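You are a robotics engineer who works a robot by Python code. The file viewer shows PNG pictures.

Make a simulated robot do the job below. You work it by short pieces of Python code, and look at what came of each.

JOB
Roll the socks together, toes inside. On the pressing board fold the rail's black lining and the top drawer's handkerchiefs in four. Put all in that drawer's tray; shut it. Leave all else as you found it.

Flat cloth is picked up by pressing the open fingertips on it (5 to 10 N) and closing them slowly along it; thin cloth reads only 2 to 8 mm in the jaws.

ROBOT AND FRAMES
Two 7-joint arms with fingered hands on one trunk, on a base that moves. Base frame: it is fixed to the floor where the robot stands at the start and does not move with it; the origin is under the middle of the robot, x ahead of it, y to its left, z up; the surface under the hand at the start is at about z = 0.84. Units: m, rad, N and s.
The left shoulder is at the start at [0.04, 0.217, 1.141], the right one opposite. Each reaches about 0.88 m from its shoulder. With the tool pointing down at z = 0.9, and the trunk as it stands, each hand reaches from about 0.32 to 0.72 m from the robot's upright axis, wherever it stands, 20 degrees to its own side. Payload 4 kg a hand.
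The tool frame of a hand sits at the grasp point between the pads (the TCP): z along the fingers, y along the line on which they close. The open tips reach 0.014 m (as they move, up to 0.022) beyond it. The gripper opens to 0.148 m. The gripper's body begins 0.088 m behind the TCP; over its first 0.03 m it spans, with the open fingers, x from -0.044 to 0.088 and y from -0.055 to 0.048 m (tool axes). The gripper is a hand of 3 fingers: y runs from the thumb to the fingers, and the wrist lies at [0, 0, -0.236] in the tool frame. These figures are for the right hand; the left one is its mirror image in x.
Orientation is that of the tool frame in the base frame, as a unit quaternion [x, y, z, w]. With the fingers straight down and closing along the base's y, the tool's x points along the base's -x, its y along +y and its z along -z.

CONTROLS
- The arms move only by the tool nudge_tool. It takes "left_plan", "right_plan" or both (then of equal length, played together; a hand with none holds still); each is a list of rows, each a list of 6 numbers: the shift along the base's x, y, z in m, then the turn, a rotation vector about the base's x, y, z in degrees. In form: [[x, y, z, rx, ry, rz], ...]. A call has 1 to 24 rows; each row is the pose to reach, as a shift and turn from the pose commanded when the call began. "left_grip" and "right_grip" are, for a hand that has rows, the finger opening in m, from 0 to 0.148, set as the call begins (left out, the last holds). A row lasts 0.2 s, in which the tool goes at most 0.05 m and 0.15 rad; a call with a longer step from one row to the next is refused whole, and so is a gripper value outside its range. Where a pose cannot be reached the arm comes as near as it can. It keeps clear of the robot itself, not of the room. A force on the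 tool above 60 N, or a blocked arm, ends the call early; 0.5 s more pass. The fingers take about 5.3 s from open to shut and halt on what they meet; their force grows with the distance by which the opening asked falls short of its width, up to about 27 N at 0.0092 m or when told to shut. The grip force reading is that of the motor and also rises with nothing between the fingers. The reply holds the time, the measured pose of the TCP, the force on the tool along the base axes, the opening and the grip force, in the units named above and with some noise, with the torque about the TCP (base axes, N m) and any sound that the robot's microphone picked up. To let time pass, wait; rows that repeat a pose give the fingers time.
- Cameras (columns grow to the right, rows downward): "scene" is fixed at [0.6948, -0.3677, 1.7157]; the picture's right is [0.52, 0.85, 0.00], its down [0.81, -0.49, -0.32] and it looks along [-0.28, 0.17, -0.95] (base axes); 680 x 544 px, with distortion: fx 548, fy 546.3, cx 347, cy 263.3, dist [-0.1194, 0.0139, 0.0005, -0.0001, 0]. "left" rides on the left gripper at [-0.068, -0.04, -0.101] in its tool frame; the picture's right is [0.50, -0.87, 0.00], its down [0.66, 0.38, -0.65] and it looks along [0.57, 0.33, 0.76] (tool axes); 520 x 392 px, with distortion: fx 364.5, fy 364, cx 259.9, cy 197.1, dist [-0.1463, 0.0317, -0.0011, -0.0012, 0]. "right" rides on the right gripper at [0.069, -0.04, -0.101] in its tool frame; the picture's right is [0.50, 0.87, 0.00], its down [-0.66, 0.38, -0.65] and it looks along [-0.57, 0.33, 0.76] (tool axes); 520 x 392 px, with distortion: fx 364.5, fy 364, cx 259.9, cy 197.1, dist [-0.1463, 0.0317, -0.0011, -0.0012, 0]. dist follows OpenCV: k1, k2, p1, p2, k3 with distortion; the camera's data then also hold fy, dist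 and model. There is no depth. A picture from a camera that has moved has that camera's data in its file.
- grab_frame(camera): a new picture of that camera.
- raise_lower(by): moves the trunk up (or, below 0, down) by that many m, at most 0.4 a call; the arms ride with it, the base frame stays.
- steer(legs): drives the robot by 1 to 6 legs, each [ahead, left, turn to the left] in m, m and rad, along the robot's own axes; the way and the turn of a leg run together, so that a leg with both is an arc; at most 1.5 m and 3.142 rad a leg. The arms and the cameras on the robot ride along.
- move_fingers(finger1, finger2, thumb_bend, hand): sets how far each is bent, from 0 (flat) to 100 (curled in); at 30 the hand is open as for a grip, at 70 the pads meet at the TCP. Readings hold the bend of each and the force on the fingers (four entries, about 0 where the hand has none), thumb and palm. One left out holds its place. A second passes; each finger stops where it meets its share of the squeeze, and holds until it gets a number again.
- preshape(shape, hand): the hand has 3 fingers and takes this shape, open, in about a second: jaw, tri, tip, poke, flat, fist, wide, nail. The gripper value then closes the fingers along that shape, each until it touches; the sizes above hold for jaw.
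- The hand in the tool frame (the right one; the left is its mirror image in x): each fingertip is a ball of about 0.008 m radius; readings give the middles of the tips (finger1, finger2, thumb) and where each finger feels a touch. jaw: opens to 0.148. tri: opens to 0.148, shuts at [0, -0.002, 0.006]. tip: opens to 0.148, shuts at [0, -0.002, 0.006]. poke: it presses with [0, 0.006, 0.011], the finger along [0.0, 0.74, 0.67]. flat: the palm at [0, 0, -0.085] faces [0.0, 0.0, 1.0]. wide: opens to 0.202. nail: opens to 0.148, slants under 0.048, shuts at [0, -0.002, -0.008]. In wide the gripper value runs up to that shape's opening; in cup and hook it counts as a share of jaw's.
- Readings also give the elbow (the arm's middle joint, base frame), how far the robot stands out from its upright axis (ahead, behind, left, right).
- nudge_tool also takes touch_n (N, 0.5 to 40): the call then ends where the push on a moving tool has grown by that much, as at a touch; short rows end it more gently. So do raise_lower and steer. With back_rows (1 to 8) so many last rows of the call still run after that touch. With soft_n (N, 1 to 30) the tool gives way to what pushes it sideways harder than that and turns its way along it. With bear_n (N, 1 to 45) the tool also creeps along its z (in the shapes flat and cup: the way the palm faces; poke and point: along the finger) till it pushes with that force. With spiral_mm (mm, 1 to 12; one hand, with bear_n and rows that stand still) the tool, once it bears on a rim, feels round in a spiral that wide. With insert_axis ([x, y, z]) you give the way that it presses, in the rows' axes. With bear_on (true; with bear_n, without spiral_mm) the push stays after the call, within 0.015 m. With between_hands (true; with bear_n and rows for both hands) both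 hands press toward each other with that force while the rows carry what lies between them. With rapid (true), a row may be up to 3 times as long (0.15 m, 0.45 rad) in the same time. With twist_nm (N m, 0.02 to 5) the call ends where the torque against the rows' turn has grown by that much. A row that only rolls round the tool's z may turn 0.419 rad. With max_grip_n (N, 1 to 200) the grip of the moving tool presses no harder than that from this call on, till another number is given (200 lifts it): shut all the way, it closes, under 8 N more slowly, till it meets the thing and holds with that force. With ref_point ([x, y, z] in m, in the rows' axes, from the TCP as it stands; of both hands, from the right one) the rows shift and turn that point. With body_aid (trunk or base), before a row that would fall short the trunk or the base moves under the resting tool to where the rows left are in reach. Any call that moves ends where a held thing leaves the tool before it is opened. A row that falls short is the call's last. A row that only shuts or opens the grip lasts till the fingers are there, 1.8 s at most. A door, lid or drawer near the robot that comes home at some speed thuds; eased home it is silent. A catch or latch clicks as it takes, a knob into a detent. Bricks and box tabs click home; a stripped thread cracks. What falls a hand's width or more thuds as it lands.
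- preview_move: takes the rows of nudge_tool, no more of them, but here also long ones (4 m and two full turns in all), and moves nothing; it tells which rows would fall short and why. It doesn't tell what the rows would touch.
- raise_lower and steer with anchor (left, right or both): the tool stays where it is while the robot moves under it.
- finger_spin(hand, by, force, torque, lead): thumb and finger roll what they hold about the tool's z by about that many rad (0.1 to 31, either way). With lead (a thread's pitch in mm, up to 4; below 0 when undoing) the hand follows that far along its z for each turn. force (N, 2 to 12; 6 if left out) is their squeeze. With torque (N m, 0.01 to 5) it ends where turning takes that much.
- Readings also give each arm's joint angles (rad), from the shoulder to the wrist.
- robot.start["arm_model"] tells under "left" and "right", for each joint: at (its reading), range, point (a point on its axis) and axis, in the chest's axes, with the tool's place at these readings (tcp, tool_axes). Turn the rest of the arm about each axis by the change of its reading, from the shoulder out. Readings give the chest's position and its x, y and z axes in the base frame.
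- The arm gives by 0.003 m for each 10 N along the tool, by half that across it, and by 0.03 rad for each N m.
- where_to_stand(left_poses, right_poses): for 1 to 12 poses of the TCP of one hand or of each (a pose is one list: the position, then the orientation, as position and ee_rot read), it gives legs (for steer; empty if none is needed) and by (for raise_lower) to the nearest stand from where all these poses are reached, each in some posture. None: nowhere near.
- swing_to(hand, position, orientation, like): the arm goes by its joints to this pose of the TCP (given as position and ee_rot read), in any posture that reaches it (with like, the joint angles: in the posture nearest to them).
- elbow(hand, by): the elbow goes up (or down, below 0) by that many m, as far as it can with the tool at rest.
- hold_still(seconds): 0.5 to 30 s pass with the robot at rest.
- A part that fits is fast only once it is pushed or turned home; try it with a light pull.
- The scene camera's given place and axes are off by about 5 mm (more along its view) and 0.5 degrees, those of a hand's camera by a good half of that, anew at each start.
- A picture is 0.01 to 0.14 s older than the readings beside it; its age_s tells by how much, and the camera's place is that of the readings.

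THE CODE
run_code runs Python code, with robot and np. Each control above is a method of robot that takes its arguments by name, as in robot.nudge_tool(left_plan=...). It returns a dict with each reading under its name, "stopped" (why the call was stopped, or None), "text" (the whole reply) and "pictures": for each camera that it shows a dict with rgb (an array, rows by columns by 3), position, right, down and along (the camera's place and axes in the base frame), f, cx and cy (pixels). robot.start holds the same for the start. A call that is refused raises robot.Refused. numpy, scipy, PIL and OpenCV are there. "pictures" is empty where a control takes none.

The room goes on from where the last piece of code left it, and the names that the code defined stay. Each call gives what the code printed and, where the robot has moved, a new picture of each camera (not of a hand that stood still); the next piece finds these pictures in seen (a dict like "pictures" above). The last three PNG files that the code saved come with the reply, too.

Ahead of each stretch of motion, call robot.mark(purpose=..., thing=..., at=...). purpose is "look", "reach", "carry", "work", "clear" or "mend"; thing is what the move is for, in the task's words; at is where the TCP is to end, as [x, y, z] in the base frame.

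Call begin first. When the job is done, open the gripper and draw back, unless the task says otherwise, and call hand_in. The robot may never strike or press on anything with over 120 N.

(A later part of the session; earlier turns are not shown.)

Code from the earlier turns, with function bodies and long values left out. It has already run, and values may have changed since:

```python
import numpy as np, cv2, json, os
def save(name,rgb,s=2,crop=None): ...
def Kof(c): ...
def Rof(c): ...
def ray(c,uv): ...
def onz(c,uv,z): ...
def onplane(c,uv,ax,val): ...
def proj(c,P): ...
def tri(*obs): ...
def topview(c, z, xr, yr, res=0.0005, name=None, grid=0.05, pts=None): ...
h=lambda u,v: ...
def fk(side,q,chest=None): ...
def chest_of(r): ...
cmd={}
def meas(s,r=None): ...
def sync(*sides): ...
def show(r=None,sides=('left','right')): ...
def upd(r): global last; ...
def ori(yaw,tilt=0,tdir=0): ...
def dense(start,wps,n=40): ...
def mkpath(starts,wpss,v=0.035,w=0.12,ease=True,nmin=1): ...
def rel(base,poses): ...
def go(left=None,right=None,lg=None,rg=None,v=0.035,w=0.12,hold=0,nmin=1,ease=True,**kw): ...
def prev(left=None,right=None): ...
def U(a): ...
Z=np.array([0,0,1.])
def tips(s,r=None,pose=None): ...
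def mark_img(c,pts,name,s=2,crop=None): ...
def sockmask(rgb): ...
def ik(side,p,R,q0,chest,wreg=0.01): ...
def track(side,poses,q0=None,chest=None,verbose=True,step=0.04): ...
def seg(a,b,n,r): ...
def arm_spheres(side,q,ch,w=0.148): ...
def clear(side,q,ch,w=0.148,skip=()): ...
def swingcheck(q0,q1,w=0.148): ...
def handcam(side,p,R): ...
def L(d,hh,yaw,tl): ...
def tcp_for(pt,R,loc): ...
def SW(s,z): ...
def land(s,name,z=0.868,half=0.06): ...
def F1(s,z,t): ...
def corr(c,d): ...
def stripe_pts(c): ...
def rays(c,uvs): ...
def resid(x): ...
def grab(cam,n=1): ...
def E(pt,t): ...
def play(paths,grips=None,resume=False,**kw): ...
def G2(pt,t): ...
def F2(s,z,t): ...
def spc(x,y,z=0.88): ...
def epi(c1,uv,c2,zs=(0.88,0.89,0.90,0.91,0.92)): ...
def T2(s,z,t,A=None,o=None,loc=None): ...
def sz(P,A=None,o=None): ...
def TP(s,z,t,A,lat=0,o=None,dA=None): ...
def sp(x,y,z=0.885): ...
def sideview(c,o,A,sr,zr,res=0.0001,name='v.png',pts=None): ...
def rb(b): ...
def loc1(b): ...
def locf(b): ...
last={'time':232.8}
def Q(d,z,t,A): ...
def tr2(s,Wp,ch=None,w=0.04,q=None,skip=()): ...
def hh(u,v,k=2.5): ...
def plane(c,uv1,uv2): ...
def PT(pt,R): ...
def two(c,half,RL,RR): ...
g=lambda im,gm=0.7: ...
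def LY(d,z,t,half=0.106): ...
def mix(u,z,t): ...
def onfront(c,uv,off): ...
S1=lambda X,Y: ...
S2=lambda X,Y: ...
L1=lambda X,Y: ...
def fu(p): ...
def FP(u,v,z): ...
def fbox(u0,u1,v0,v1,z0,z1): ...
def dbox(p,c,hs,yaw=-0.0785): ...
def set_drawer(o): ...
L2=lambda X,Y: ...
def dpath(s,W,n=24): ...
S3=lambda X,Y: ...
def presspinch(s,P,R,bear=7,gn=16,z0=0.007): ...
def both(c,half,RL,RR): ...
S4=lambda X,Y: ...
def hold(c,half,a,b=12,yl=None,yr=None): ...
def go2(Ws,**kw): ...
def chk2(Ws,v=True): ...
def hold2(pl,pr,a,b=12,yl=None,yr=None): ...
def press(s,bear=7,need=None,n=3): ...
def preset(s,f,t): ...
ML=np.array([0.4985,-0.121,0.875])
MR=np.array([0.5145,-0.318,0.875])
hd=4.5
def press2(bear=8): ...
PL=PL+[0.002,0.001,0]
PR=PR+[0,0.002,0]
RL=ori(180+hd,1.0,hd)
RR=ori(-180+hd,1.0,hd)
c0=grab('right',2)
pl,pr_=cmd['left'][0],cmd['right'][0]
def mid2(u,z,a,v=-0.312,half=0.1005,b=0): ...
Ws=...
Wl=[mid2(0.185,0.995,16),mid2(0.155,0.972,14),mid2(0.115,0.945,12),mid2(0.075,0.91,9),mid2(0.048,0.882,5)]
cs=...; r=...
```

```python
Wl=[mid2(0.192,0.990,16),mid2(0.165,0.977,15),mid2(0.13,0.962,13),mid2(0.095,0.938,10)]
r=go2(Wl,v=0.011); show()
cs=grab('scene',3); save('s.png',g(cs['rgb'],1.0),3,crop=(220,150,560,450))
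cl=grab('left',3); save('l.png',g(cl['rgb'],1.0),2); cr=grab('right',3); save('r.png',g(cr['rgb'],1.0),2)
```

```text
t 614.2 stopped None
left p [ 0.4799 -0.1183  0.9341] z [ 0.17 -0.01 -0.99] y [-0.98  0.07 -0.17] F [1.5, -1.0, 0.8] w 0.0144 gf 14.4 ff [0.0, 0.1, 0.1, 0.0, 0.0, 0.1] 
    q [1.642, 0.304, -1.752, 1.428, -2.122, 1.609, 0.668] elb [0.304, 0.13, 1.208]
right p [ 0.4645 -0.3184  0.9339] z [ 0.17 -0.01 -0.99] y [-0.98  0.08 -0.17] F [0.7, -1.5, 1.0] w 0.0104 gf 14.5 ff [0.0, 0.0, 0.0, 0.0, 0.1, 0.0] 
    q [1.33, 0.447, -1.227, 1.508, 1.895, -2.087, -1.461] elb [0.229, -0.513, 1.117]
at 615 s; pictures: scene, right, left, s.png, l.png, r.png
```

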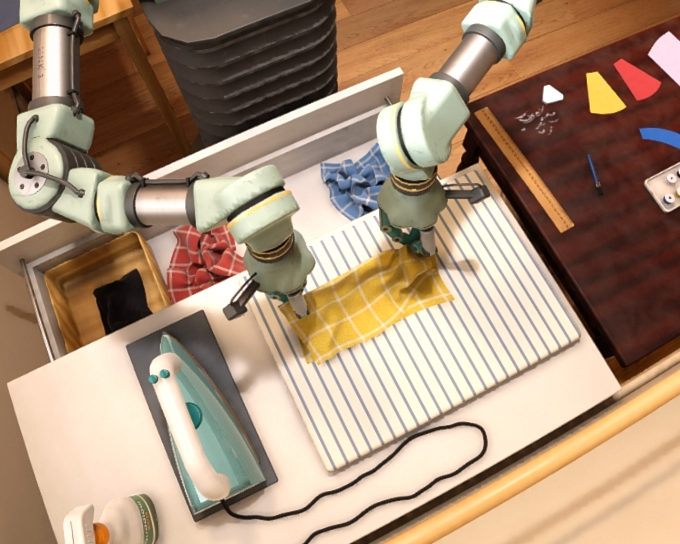

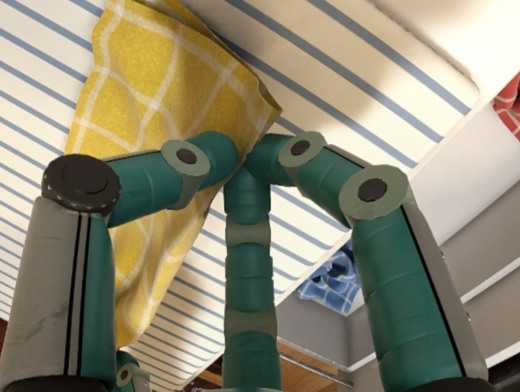

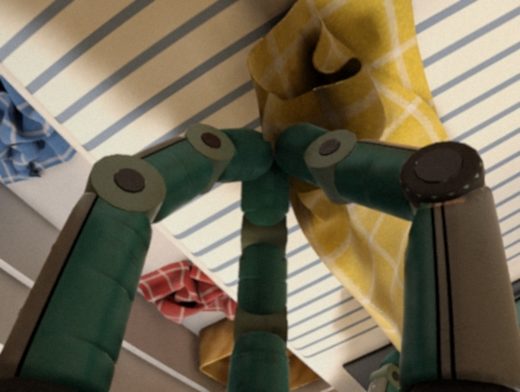

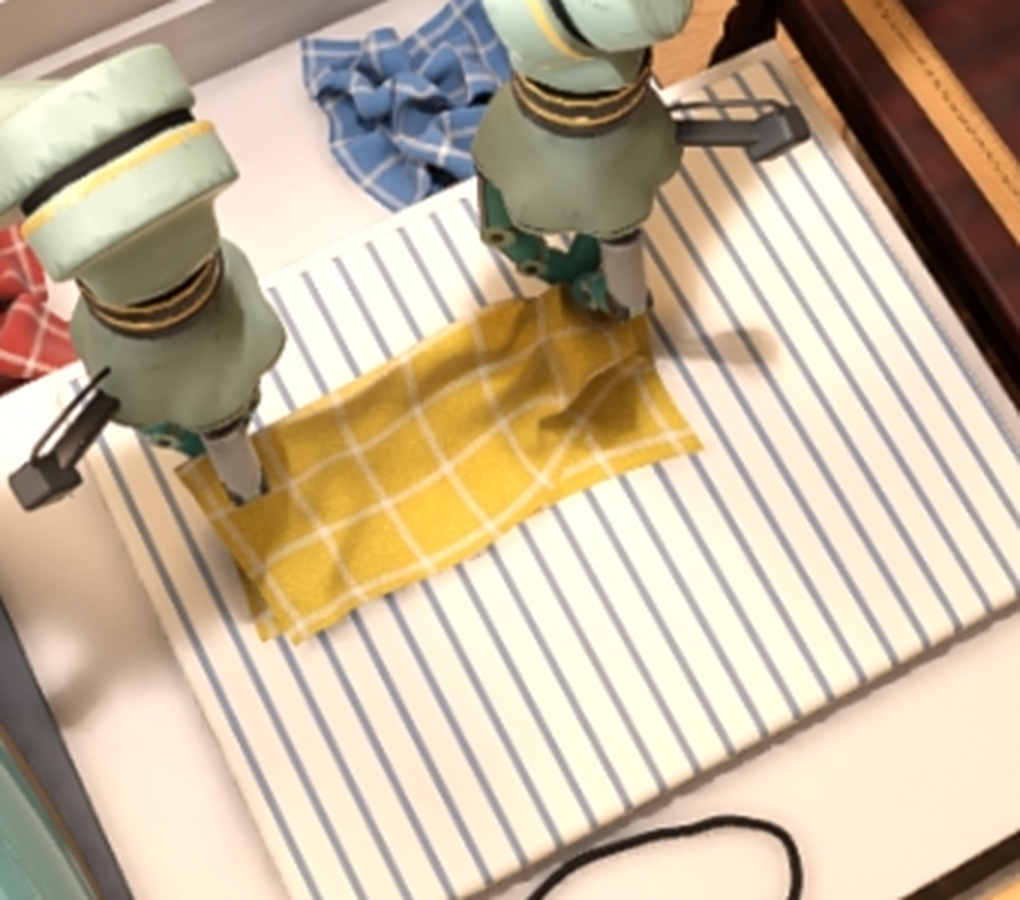

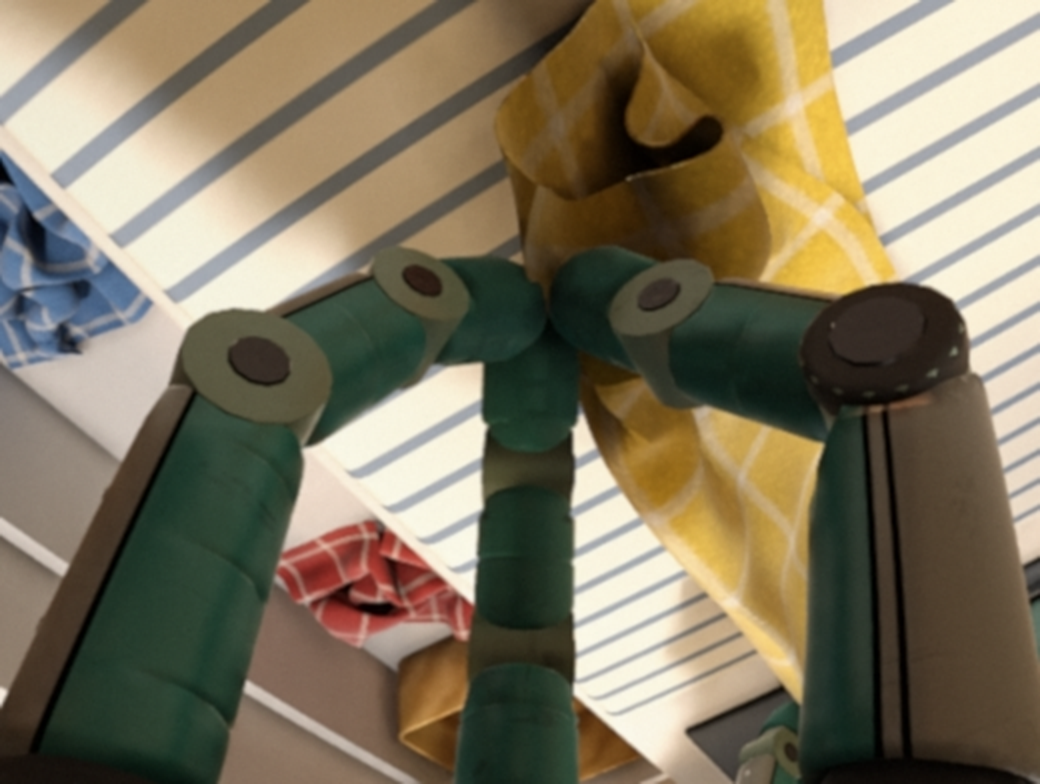

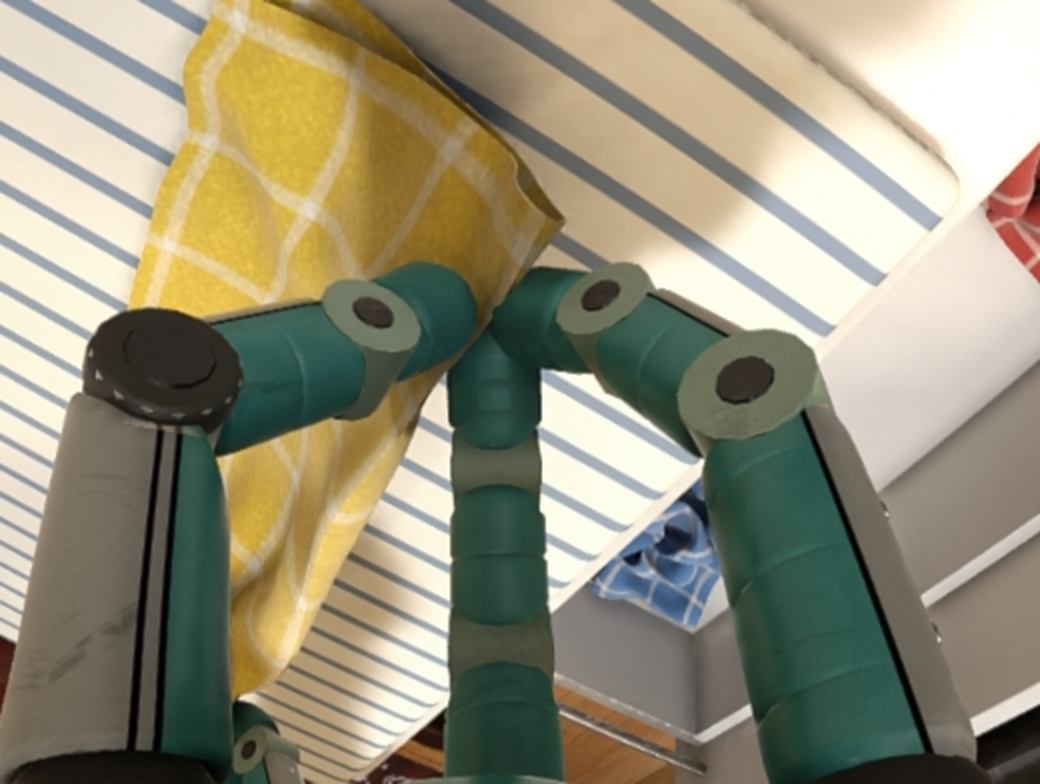

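```python
Wl=[mid2(0.065,0.91,7),mid2(0.042,0.889,4),mid2(0.036,0.880,2)]
r=go2(Wl,v=0.010); show()
robot.mark(purpose='clear',thing='yellow handkerchief',at=[0.36,0.0,0.97])
pl,pr_=cmd['left'],cmd['right']
r=go(left=[(pl[0]+[0,0,0.006],pl[1])],right=[(pr_[0]+[0,0,0.006],pr_[1])],lg=0.034,rg=0.034,hold=4)
r=go(left=[(pl[0]+[-0.004,0.002,0.045],pl[1]),(np.array([0.40,-0.03,0.97]),ori(195,10,130))],right=[(pr_[0]+[-0.004,0,0.045],pr_[1]),(np.array([0.40,-0.31,0.965]),ori(-205,6,-160))],v=0.02,resume=True)
show()
cs=grab('scene',5); topview(cs,0.866,(0.36,0.62),(-0.38,-0.04),0.0003,'t.png',grid=0.02)
cl=grab('left',3); save('l.png',g(cl['rgb'],1.1),2); cr=grab('right',3); save('r.png',g(cr['rgb'],1.1),2)
```

```text
t 617.6 stopped None
left p [ 0.4204 -0.1139  0.8764] z [ 0.03 -0.01 -1.  ] y [-1.    0.07 -0.03] F [0.9, -0.4, 1.8] w 0.0144 gf 14.0 ff [0.0, 0.0, 0.0, 0.0, 0.0, 0.0] 
    q [1.543, 0.335, -1.768, 1.538, -2.105, 1.609, 0.74] elb [0.302, 0.141, 1.173]
right p [ 0.4055 -0.3139  0.8763] z [ 0.03 -0.   -1.  ] y [-1.    0.08 -0.03] F [0.7, -1.1, 2.0] w 0.0104 gf 14.2 ff [0.1, 0.1, 0.0, 0.1, 0.0, 0.0] 
    q [1.246, 0.49, -1.293, 1.609, 1.957, -2.07, -1.388] elb [0.215, -0.526, 1.089]
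t 621.4 stopped None
left p [ 0.3994 -0.0293  0.9658] z [ 0.1  -0.13 -0.99] y [-0.96 -0.27 -0.07] F [0.5, -0.5, 0.7] w 0.0342 gf 0.0 ff [0.1, 0.0, 0.1, 0.1, 0.0, 0.0] 
    q [1.62, 0.681, -1.609, 1.878, -2.108, 1.67, 1.045] elb [0.26, 0.259, 1.206]
right p [ 0.3995 -0.3095  0.9614] z [ 0.09  0.03 -1.  ] y [-0.9   0.42 -0.07] F [0.3, -1.3, 0.5] w 0.0328 gf 0.0 ff [0.1, 0.0, 0.0, 0.0, 0.0, 0.1] 
    q [1.429, 0.548, -1.335, 1.737, 2.101, -2.065, -0.935] elb [0.217, -0.545, 1.153]
at 621 s; pictures: scene, right, left, t.png, l.png, r.png
```

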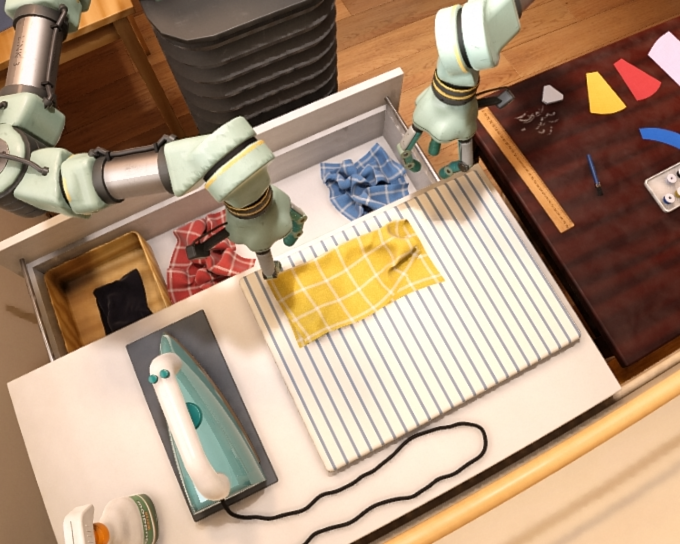

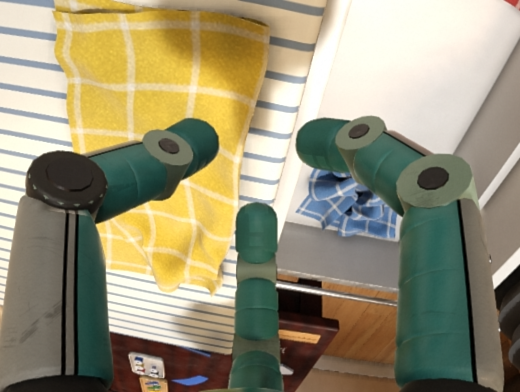

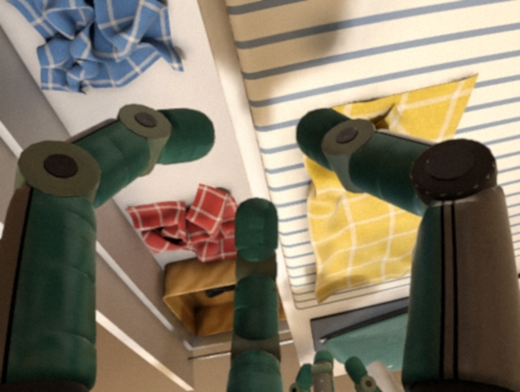

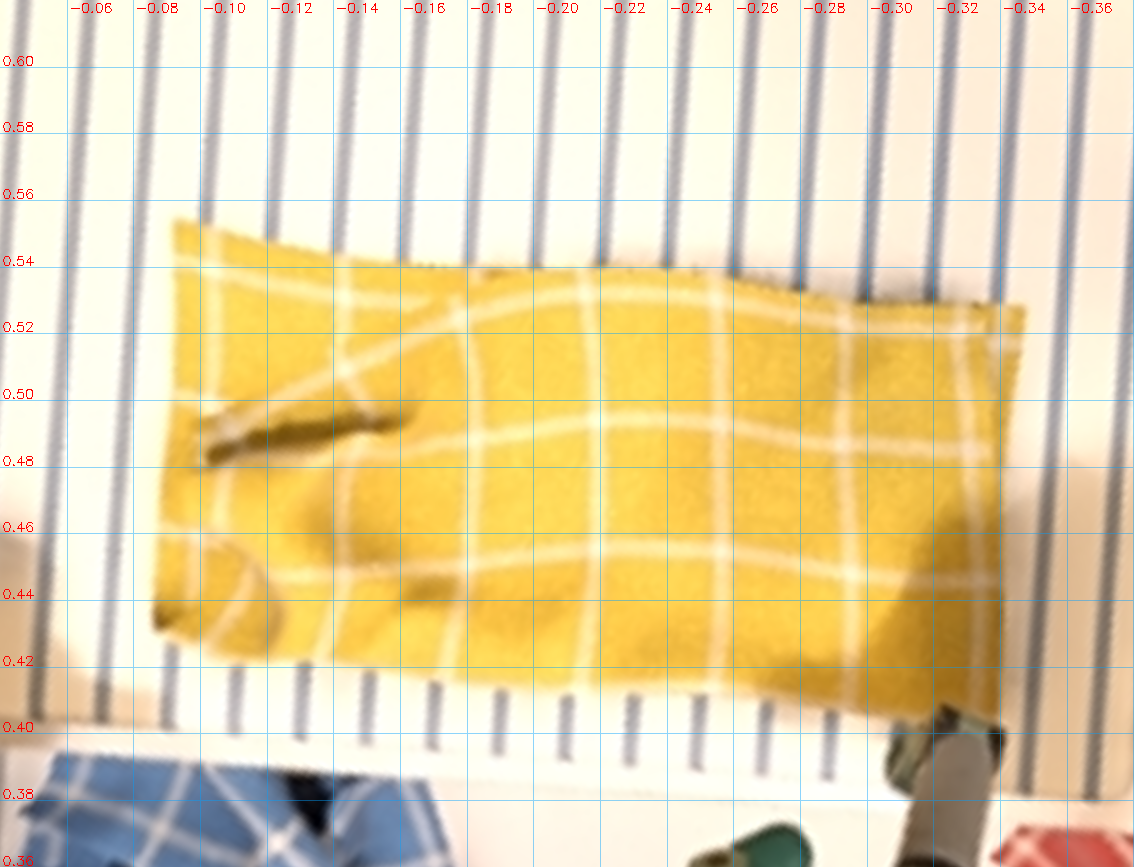

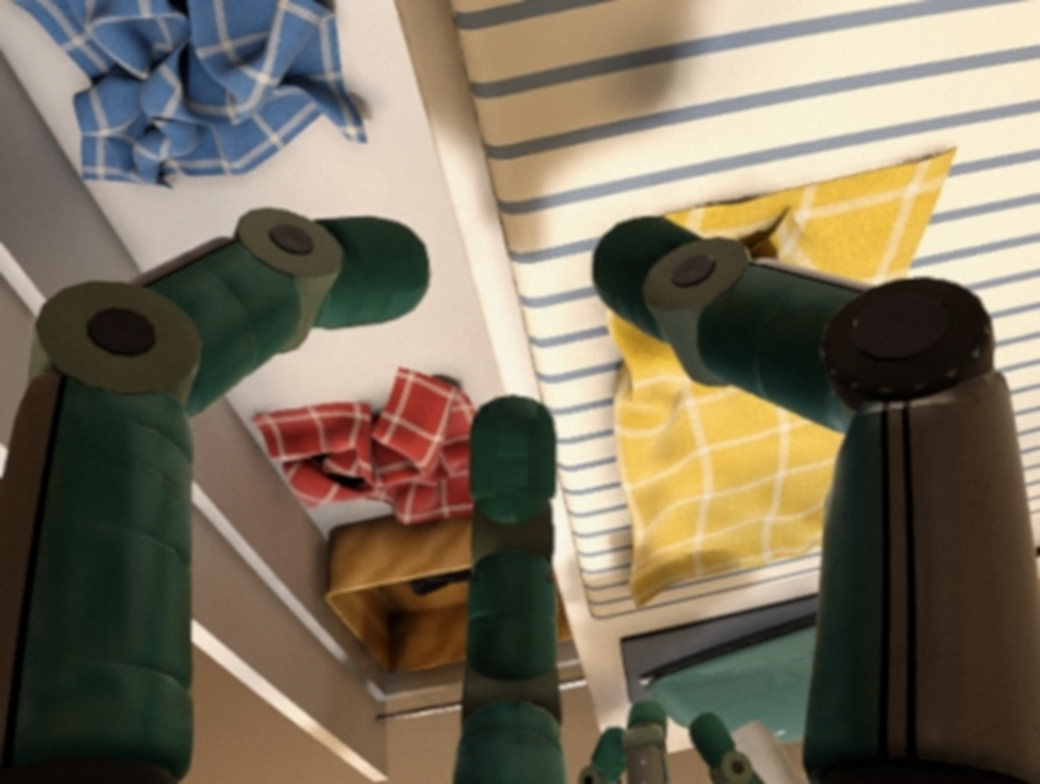

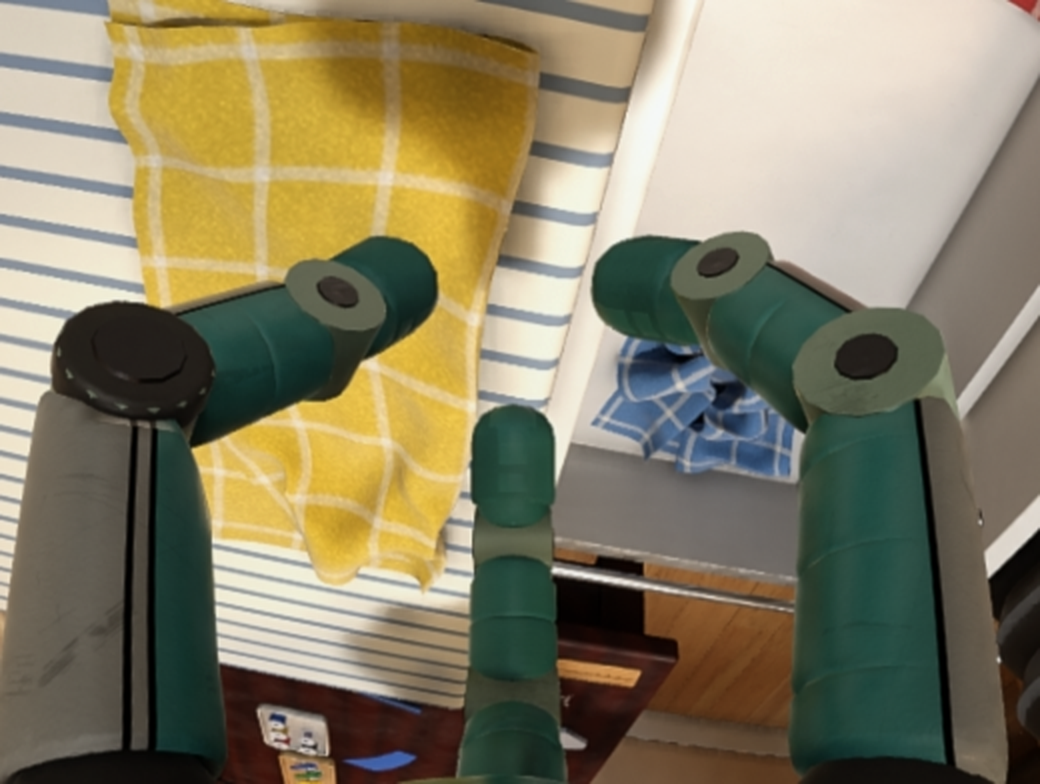

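```python
RD=ori(180,1,0); PD=np.array([0.465,-0.125,0.915])
r=prev(left=[(PD+Z*0.02,RD),(PD,RD)])
robot.mark(purpose='mend',thing='yellow handkerchief',at=list(map(float,PD)))
r=go(left=[(np.array([0.44,-0.09,0.945]),ori(185,4,130)),(PD,RD)],lg=0.012,v=0.02)
show(sides=('left',))
cl2=grab('left',5); save('l.png',g(cl2['rgb'],1.3),2.5)
c2=dict(cl2); c2['rgb']=g(cl2['rgb'],1.0); topview(c2,0.866,(0.41,0.57),(-0.21,-0.07),0.00016,'t.png',grid=0.02,pts=tips('left'))
save('r.png',g(cr['rgb'],1.5),8,crop=(90,210,240,310))
```

```text
every row is in reach
left fingertips at the last pose, as now bent (base frame): [[0.451, -0.103, 0.905], [0.451, -0.147, 0.905], [0.489, -0.125, 0.904]]
t 624.4 stopped None
left p [ 0.4643 -0.1249  0.9111] z [-0.02 -0.   -1.  ] y [-1.   -0.01  0.02] F [-0.5, 0.1, 0.7] w 0.0122 gf 0.0 ff [0.0, 0.0, 0.0, 0.0, 0.0, 0.1] 
    q [1.583, 0.234, -1.74, 1.239, -2.011, 1.71, 0.562] elb [0.307, 0.104, 1.191]
at 624 s; pictures: scene, left, l.png, t.png, r.png
```

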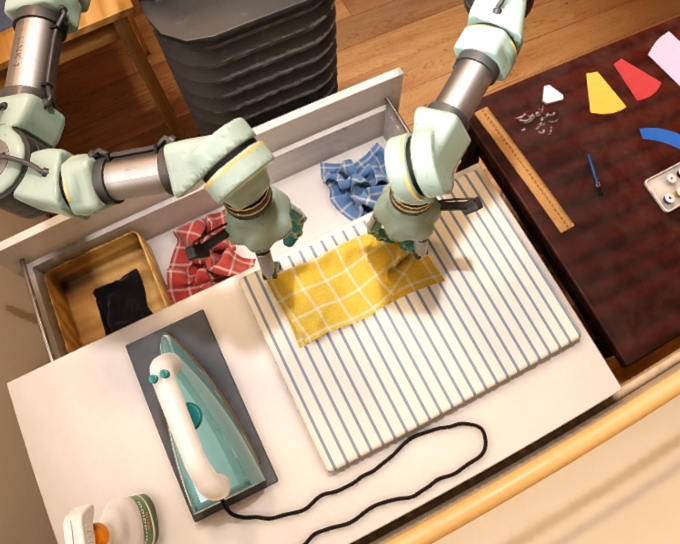

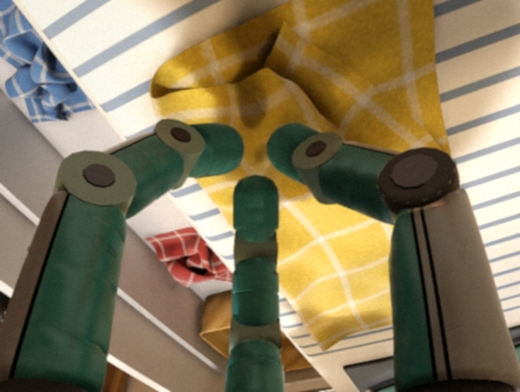

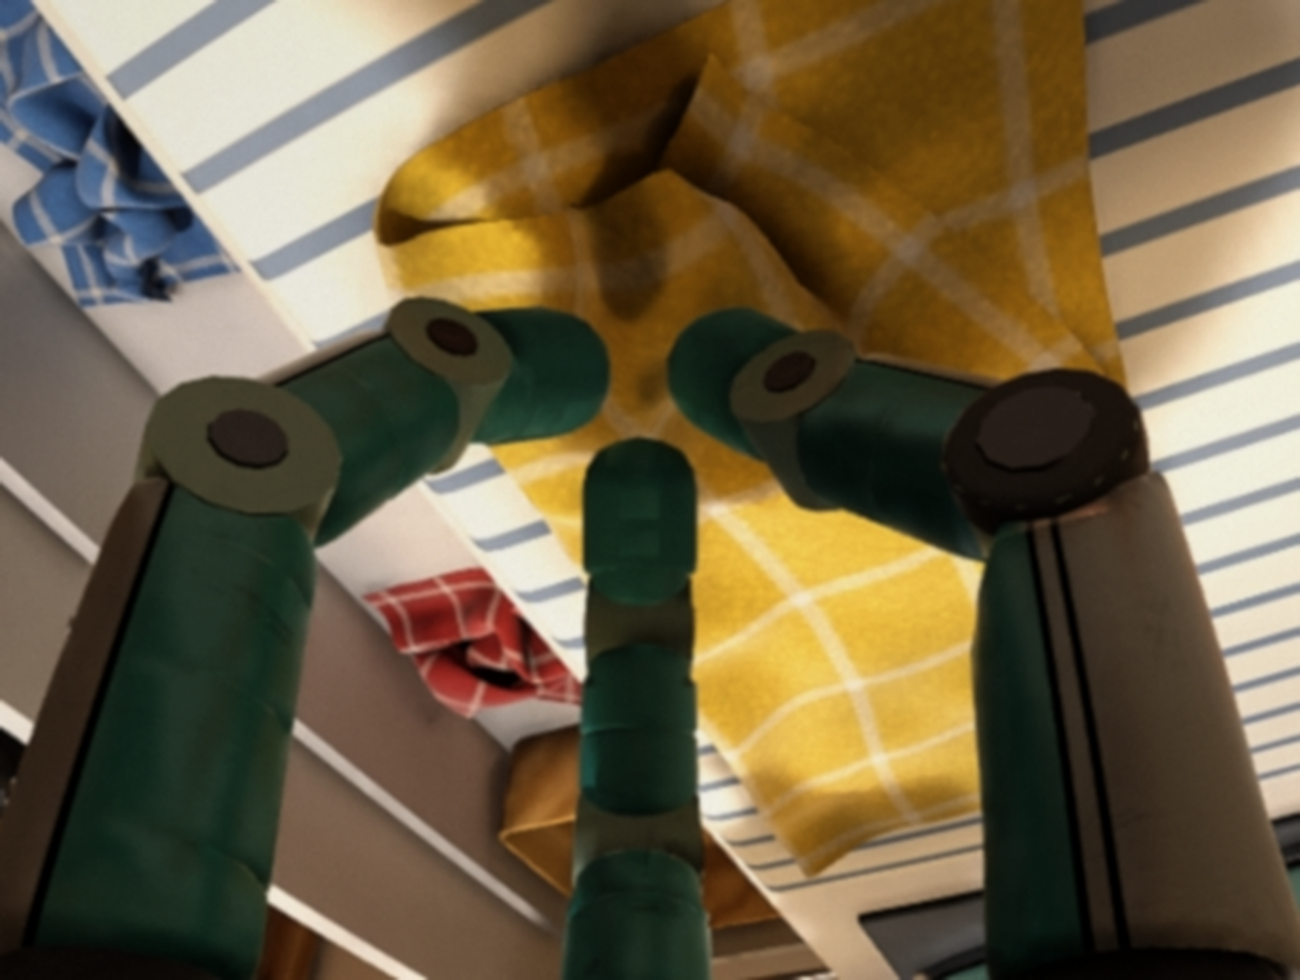

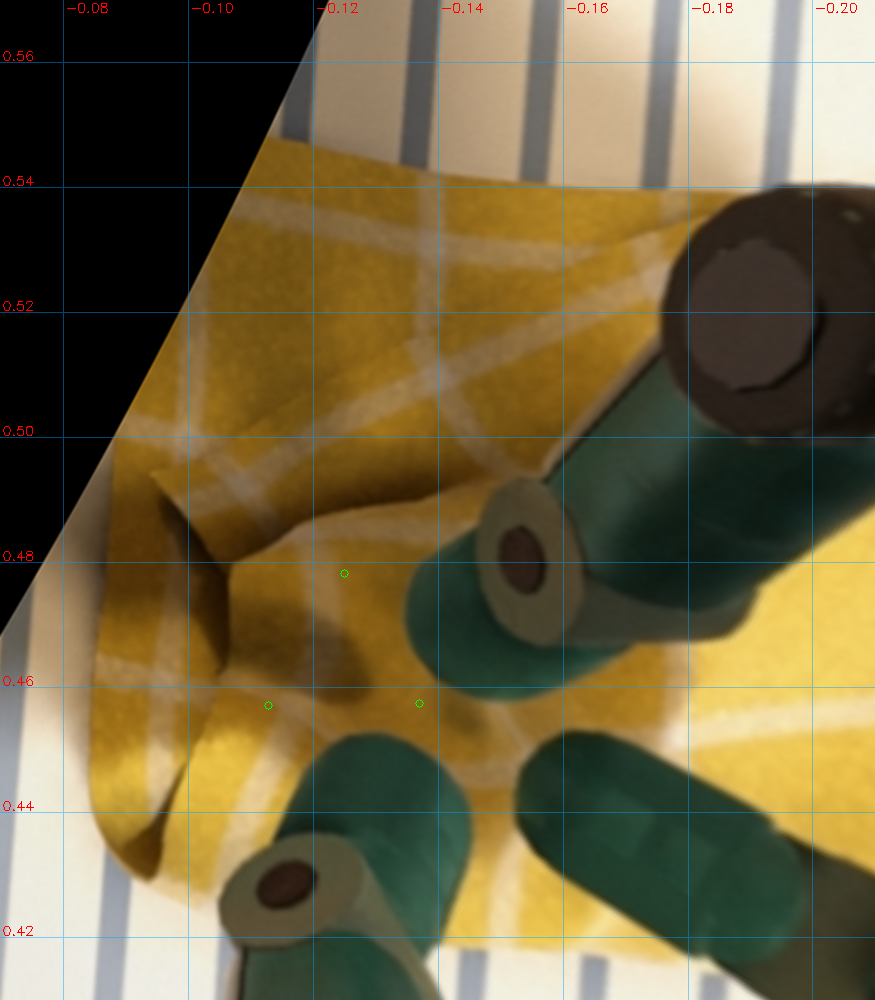

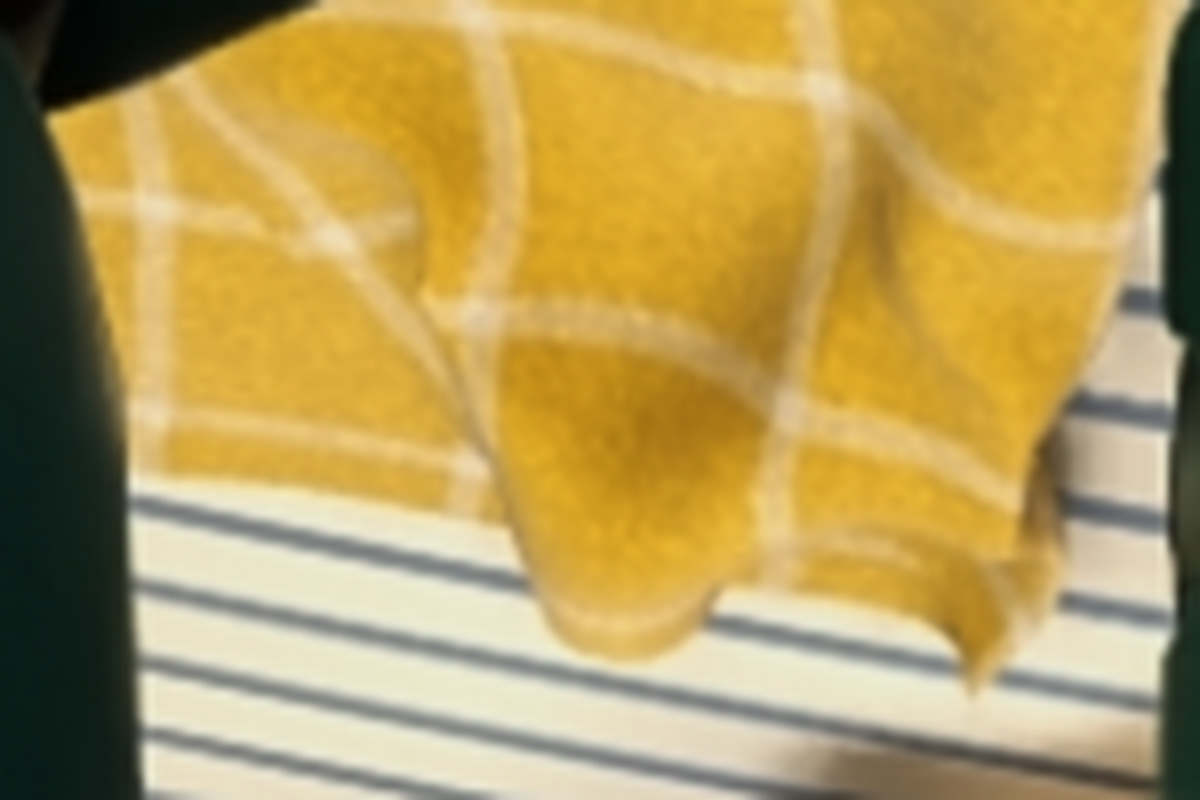

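```python
preset('left',68,57)
T=np.array(last['left_fingertips']); rth=-T[2,1]
RD=ori(179,0.5,0); PD=np.array([0.4975-rth,-0.1225,0.875]); print(PD)
robot.mark(purpose='mend',thing='yellow handkerchief',at=list(map(float,PD)))
r=go(left=[(PD+[0.003,0,0.025],RD),(PD+Z*0.005,RD)],v=0.01,resume=True)
r=press('left',8); show(sides=('left',)); print(tips('left').round(4))
c0=grab('left',2); save('l0.png',g(c0['rgb'],1.0),2)
upd(robot.move_fingers(thumb_bend=40,hand='left')); print(last['left_bend'],last['left_ft_force'],tips('left').round(4))
c0=grab('left',2); save('l1.png',g(c0['rgb'],1.0),2)
```

```text
left [68.0, 68.0, 56.0] [[-0.0103, 0.0055, 0.0061], [0.0101, 0.0059, 0.0067], [-0.0003, -0.0331, 0.006]]
[ 0.4644 -0.1225  0.875 ]
t 627.6 stopped None
left p [ 0.4638 -0.1221  0.8776] z [-0.01 -0.01 -1.  ] y [-1.    0.01  0.01] F [1.2, 0.3, 7.1] w 0.0259 gf 0.0 ff [0.0, 0.0, 0.1, 0.0, 0.1, 0.1] 
    q [1.524, 0.241, -1.749, 1.241, -2.04, 1.644, 0.576] elb [0.306, 0.107, 1.17]
[[ 0.4584 -0.1118  0.8715]
 [ 0.4577 -0.1322  0.871 ]
 [ 0.4973 -0.1228  0.871 ]]
[68.0, 68.0, 42.0] [-0.4, 0.8, 7.8] [[ 0.4571 -0.1118  0.872 ]
 [ 0.4572 -0.1324  0.8704]
 [ 0.5264 -0.1235  0.8698]]
at 629 s; pictures: scene, left, l0.png, l1.png
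```

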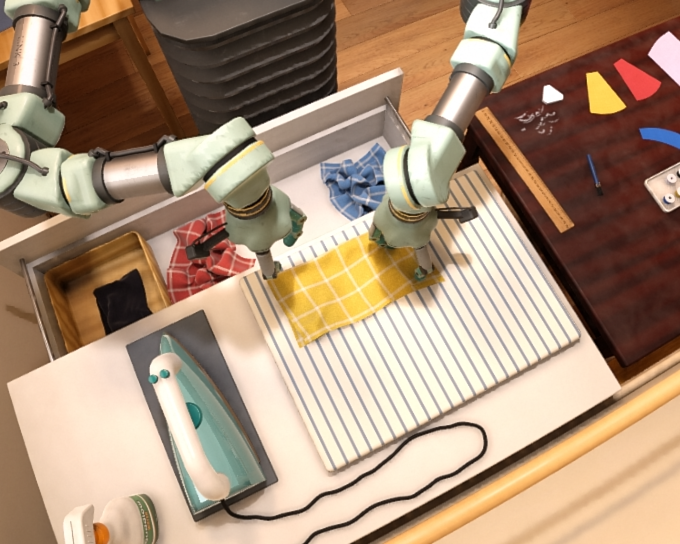

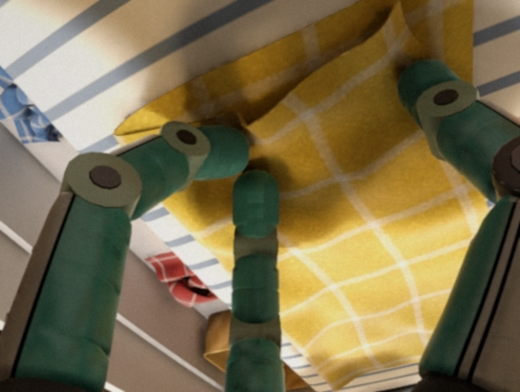

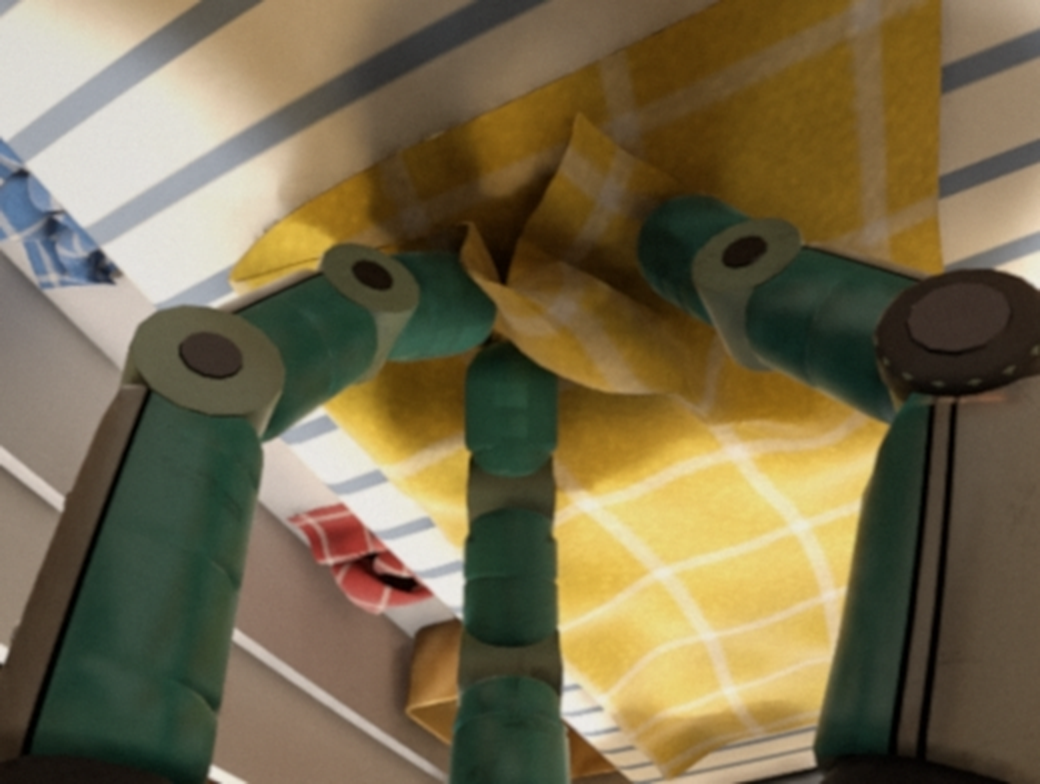

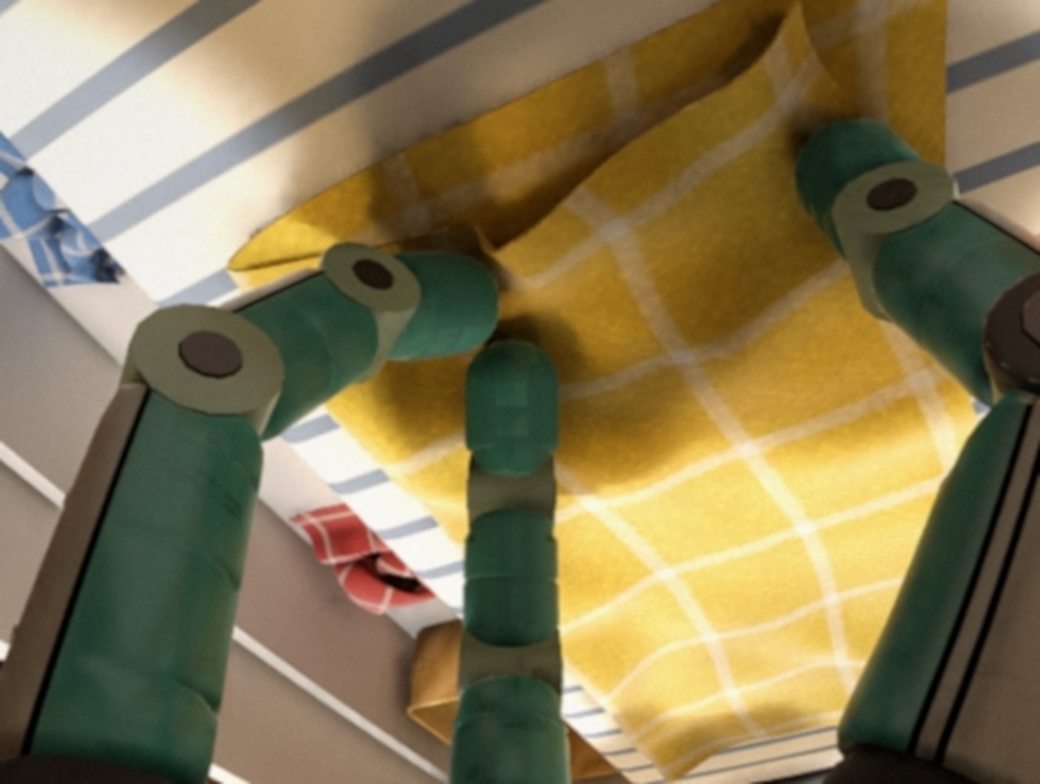

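```python
upd(robot.move_fingers(thumb_bend=33,hand='left')); print(last['left_bend'],last['left_ft_force'],tips('left').round(4))
c0=grab('left',2); save('l1.png',g(c0['rgb'],1.0),2)
p=cmd['left'][0]
robot.mark(purpose='clear',thing='yellow handkerchief',at=[0.45,-0.06,0.94])
r=go(left=[(p+Z*0.03,RD),(np.array([0.445,-0.06,0.945]),ori(184,6,110))],v=0.015,resume=True)
cs=grab('scene',5); topview(cs,0.866,(0.36,0.62),(-0.38,-0.04),0.0003,'t.png',grid=0.02)
cl=grab('left',3); save('l.png',g(cl['rgb'],1.1),2)
```

```text
[68.0, 68.0, 43.0] [-1.3, 0.1, 8.0] [[ 0.4571 -0.1128  0.8715]
 [ 0.4582 -0.1329  0.8715]
 [ 0.532  -0.1235  0.8692]]
off by left 0.0694
STOP: stopped in row 4 (left hand): the held thing left the tool; the commanded pose is now the measured one
at 633 s; pictures: scene, left, l1.png, t.png, l.png
```

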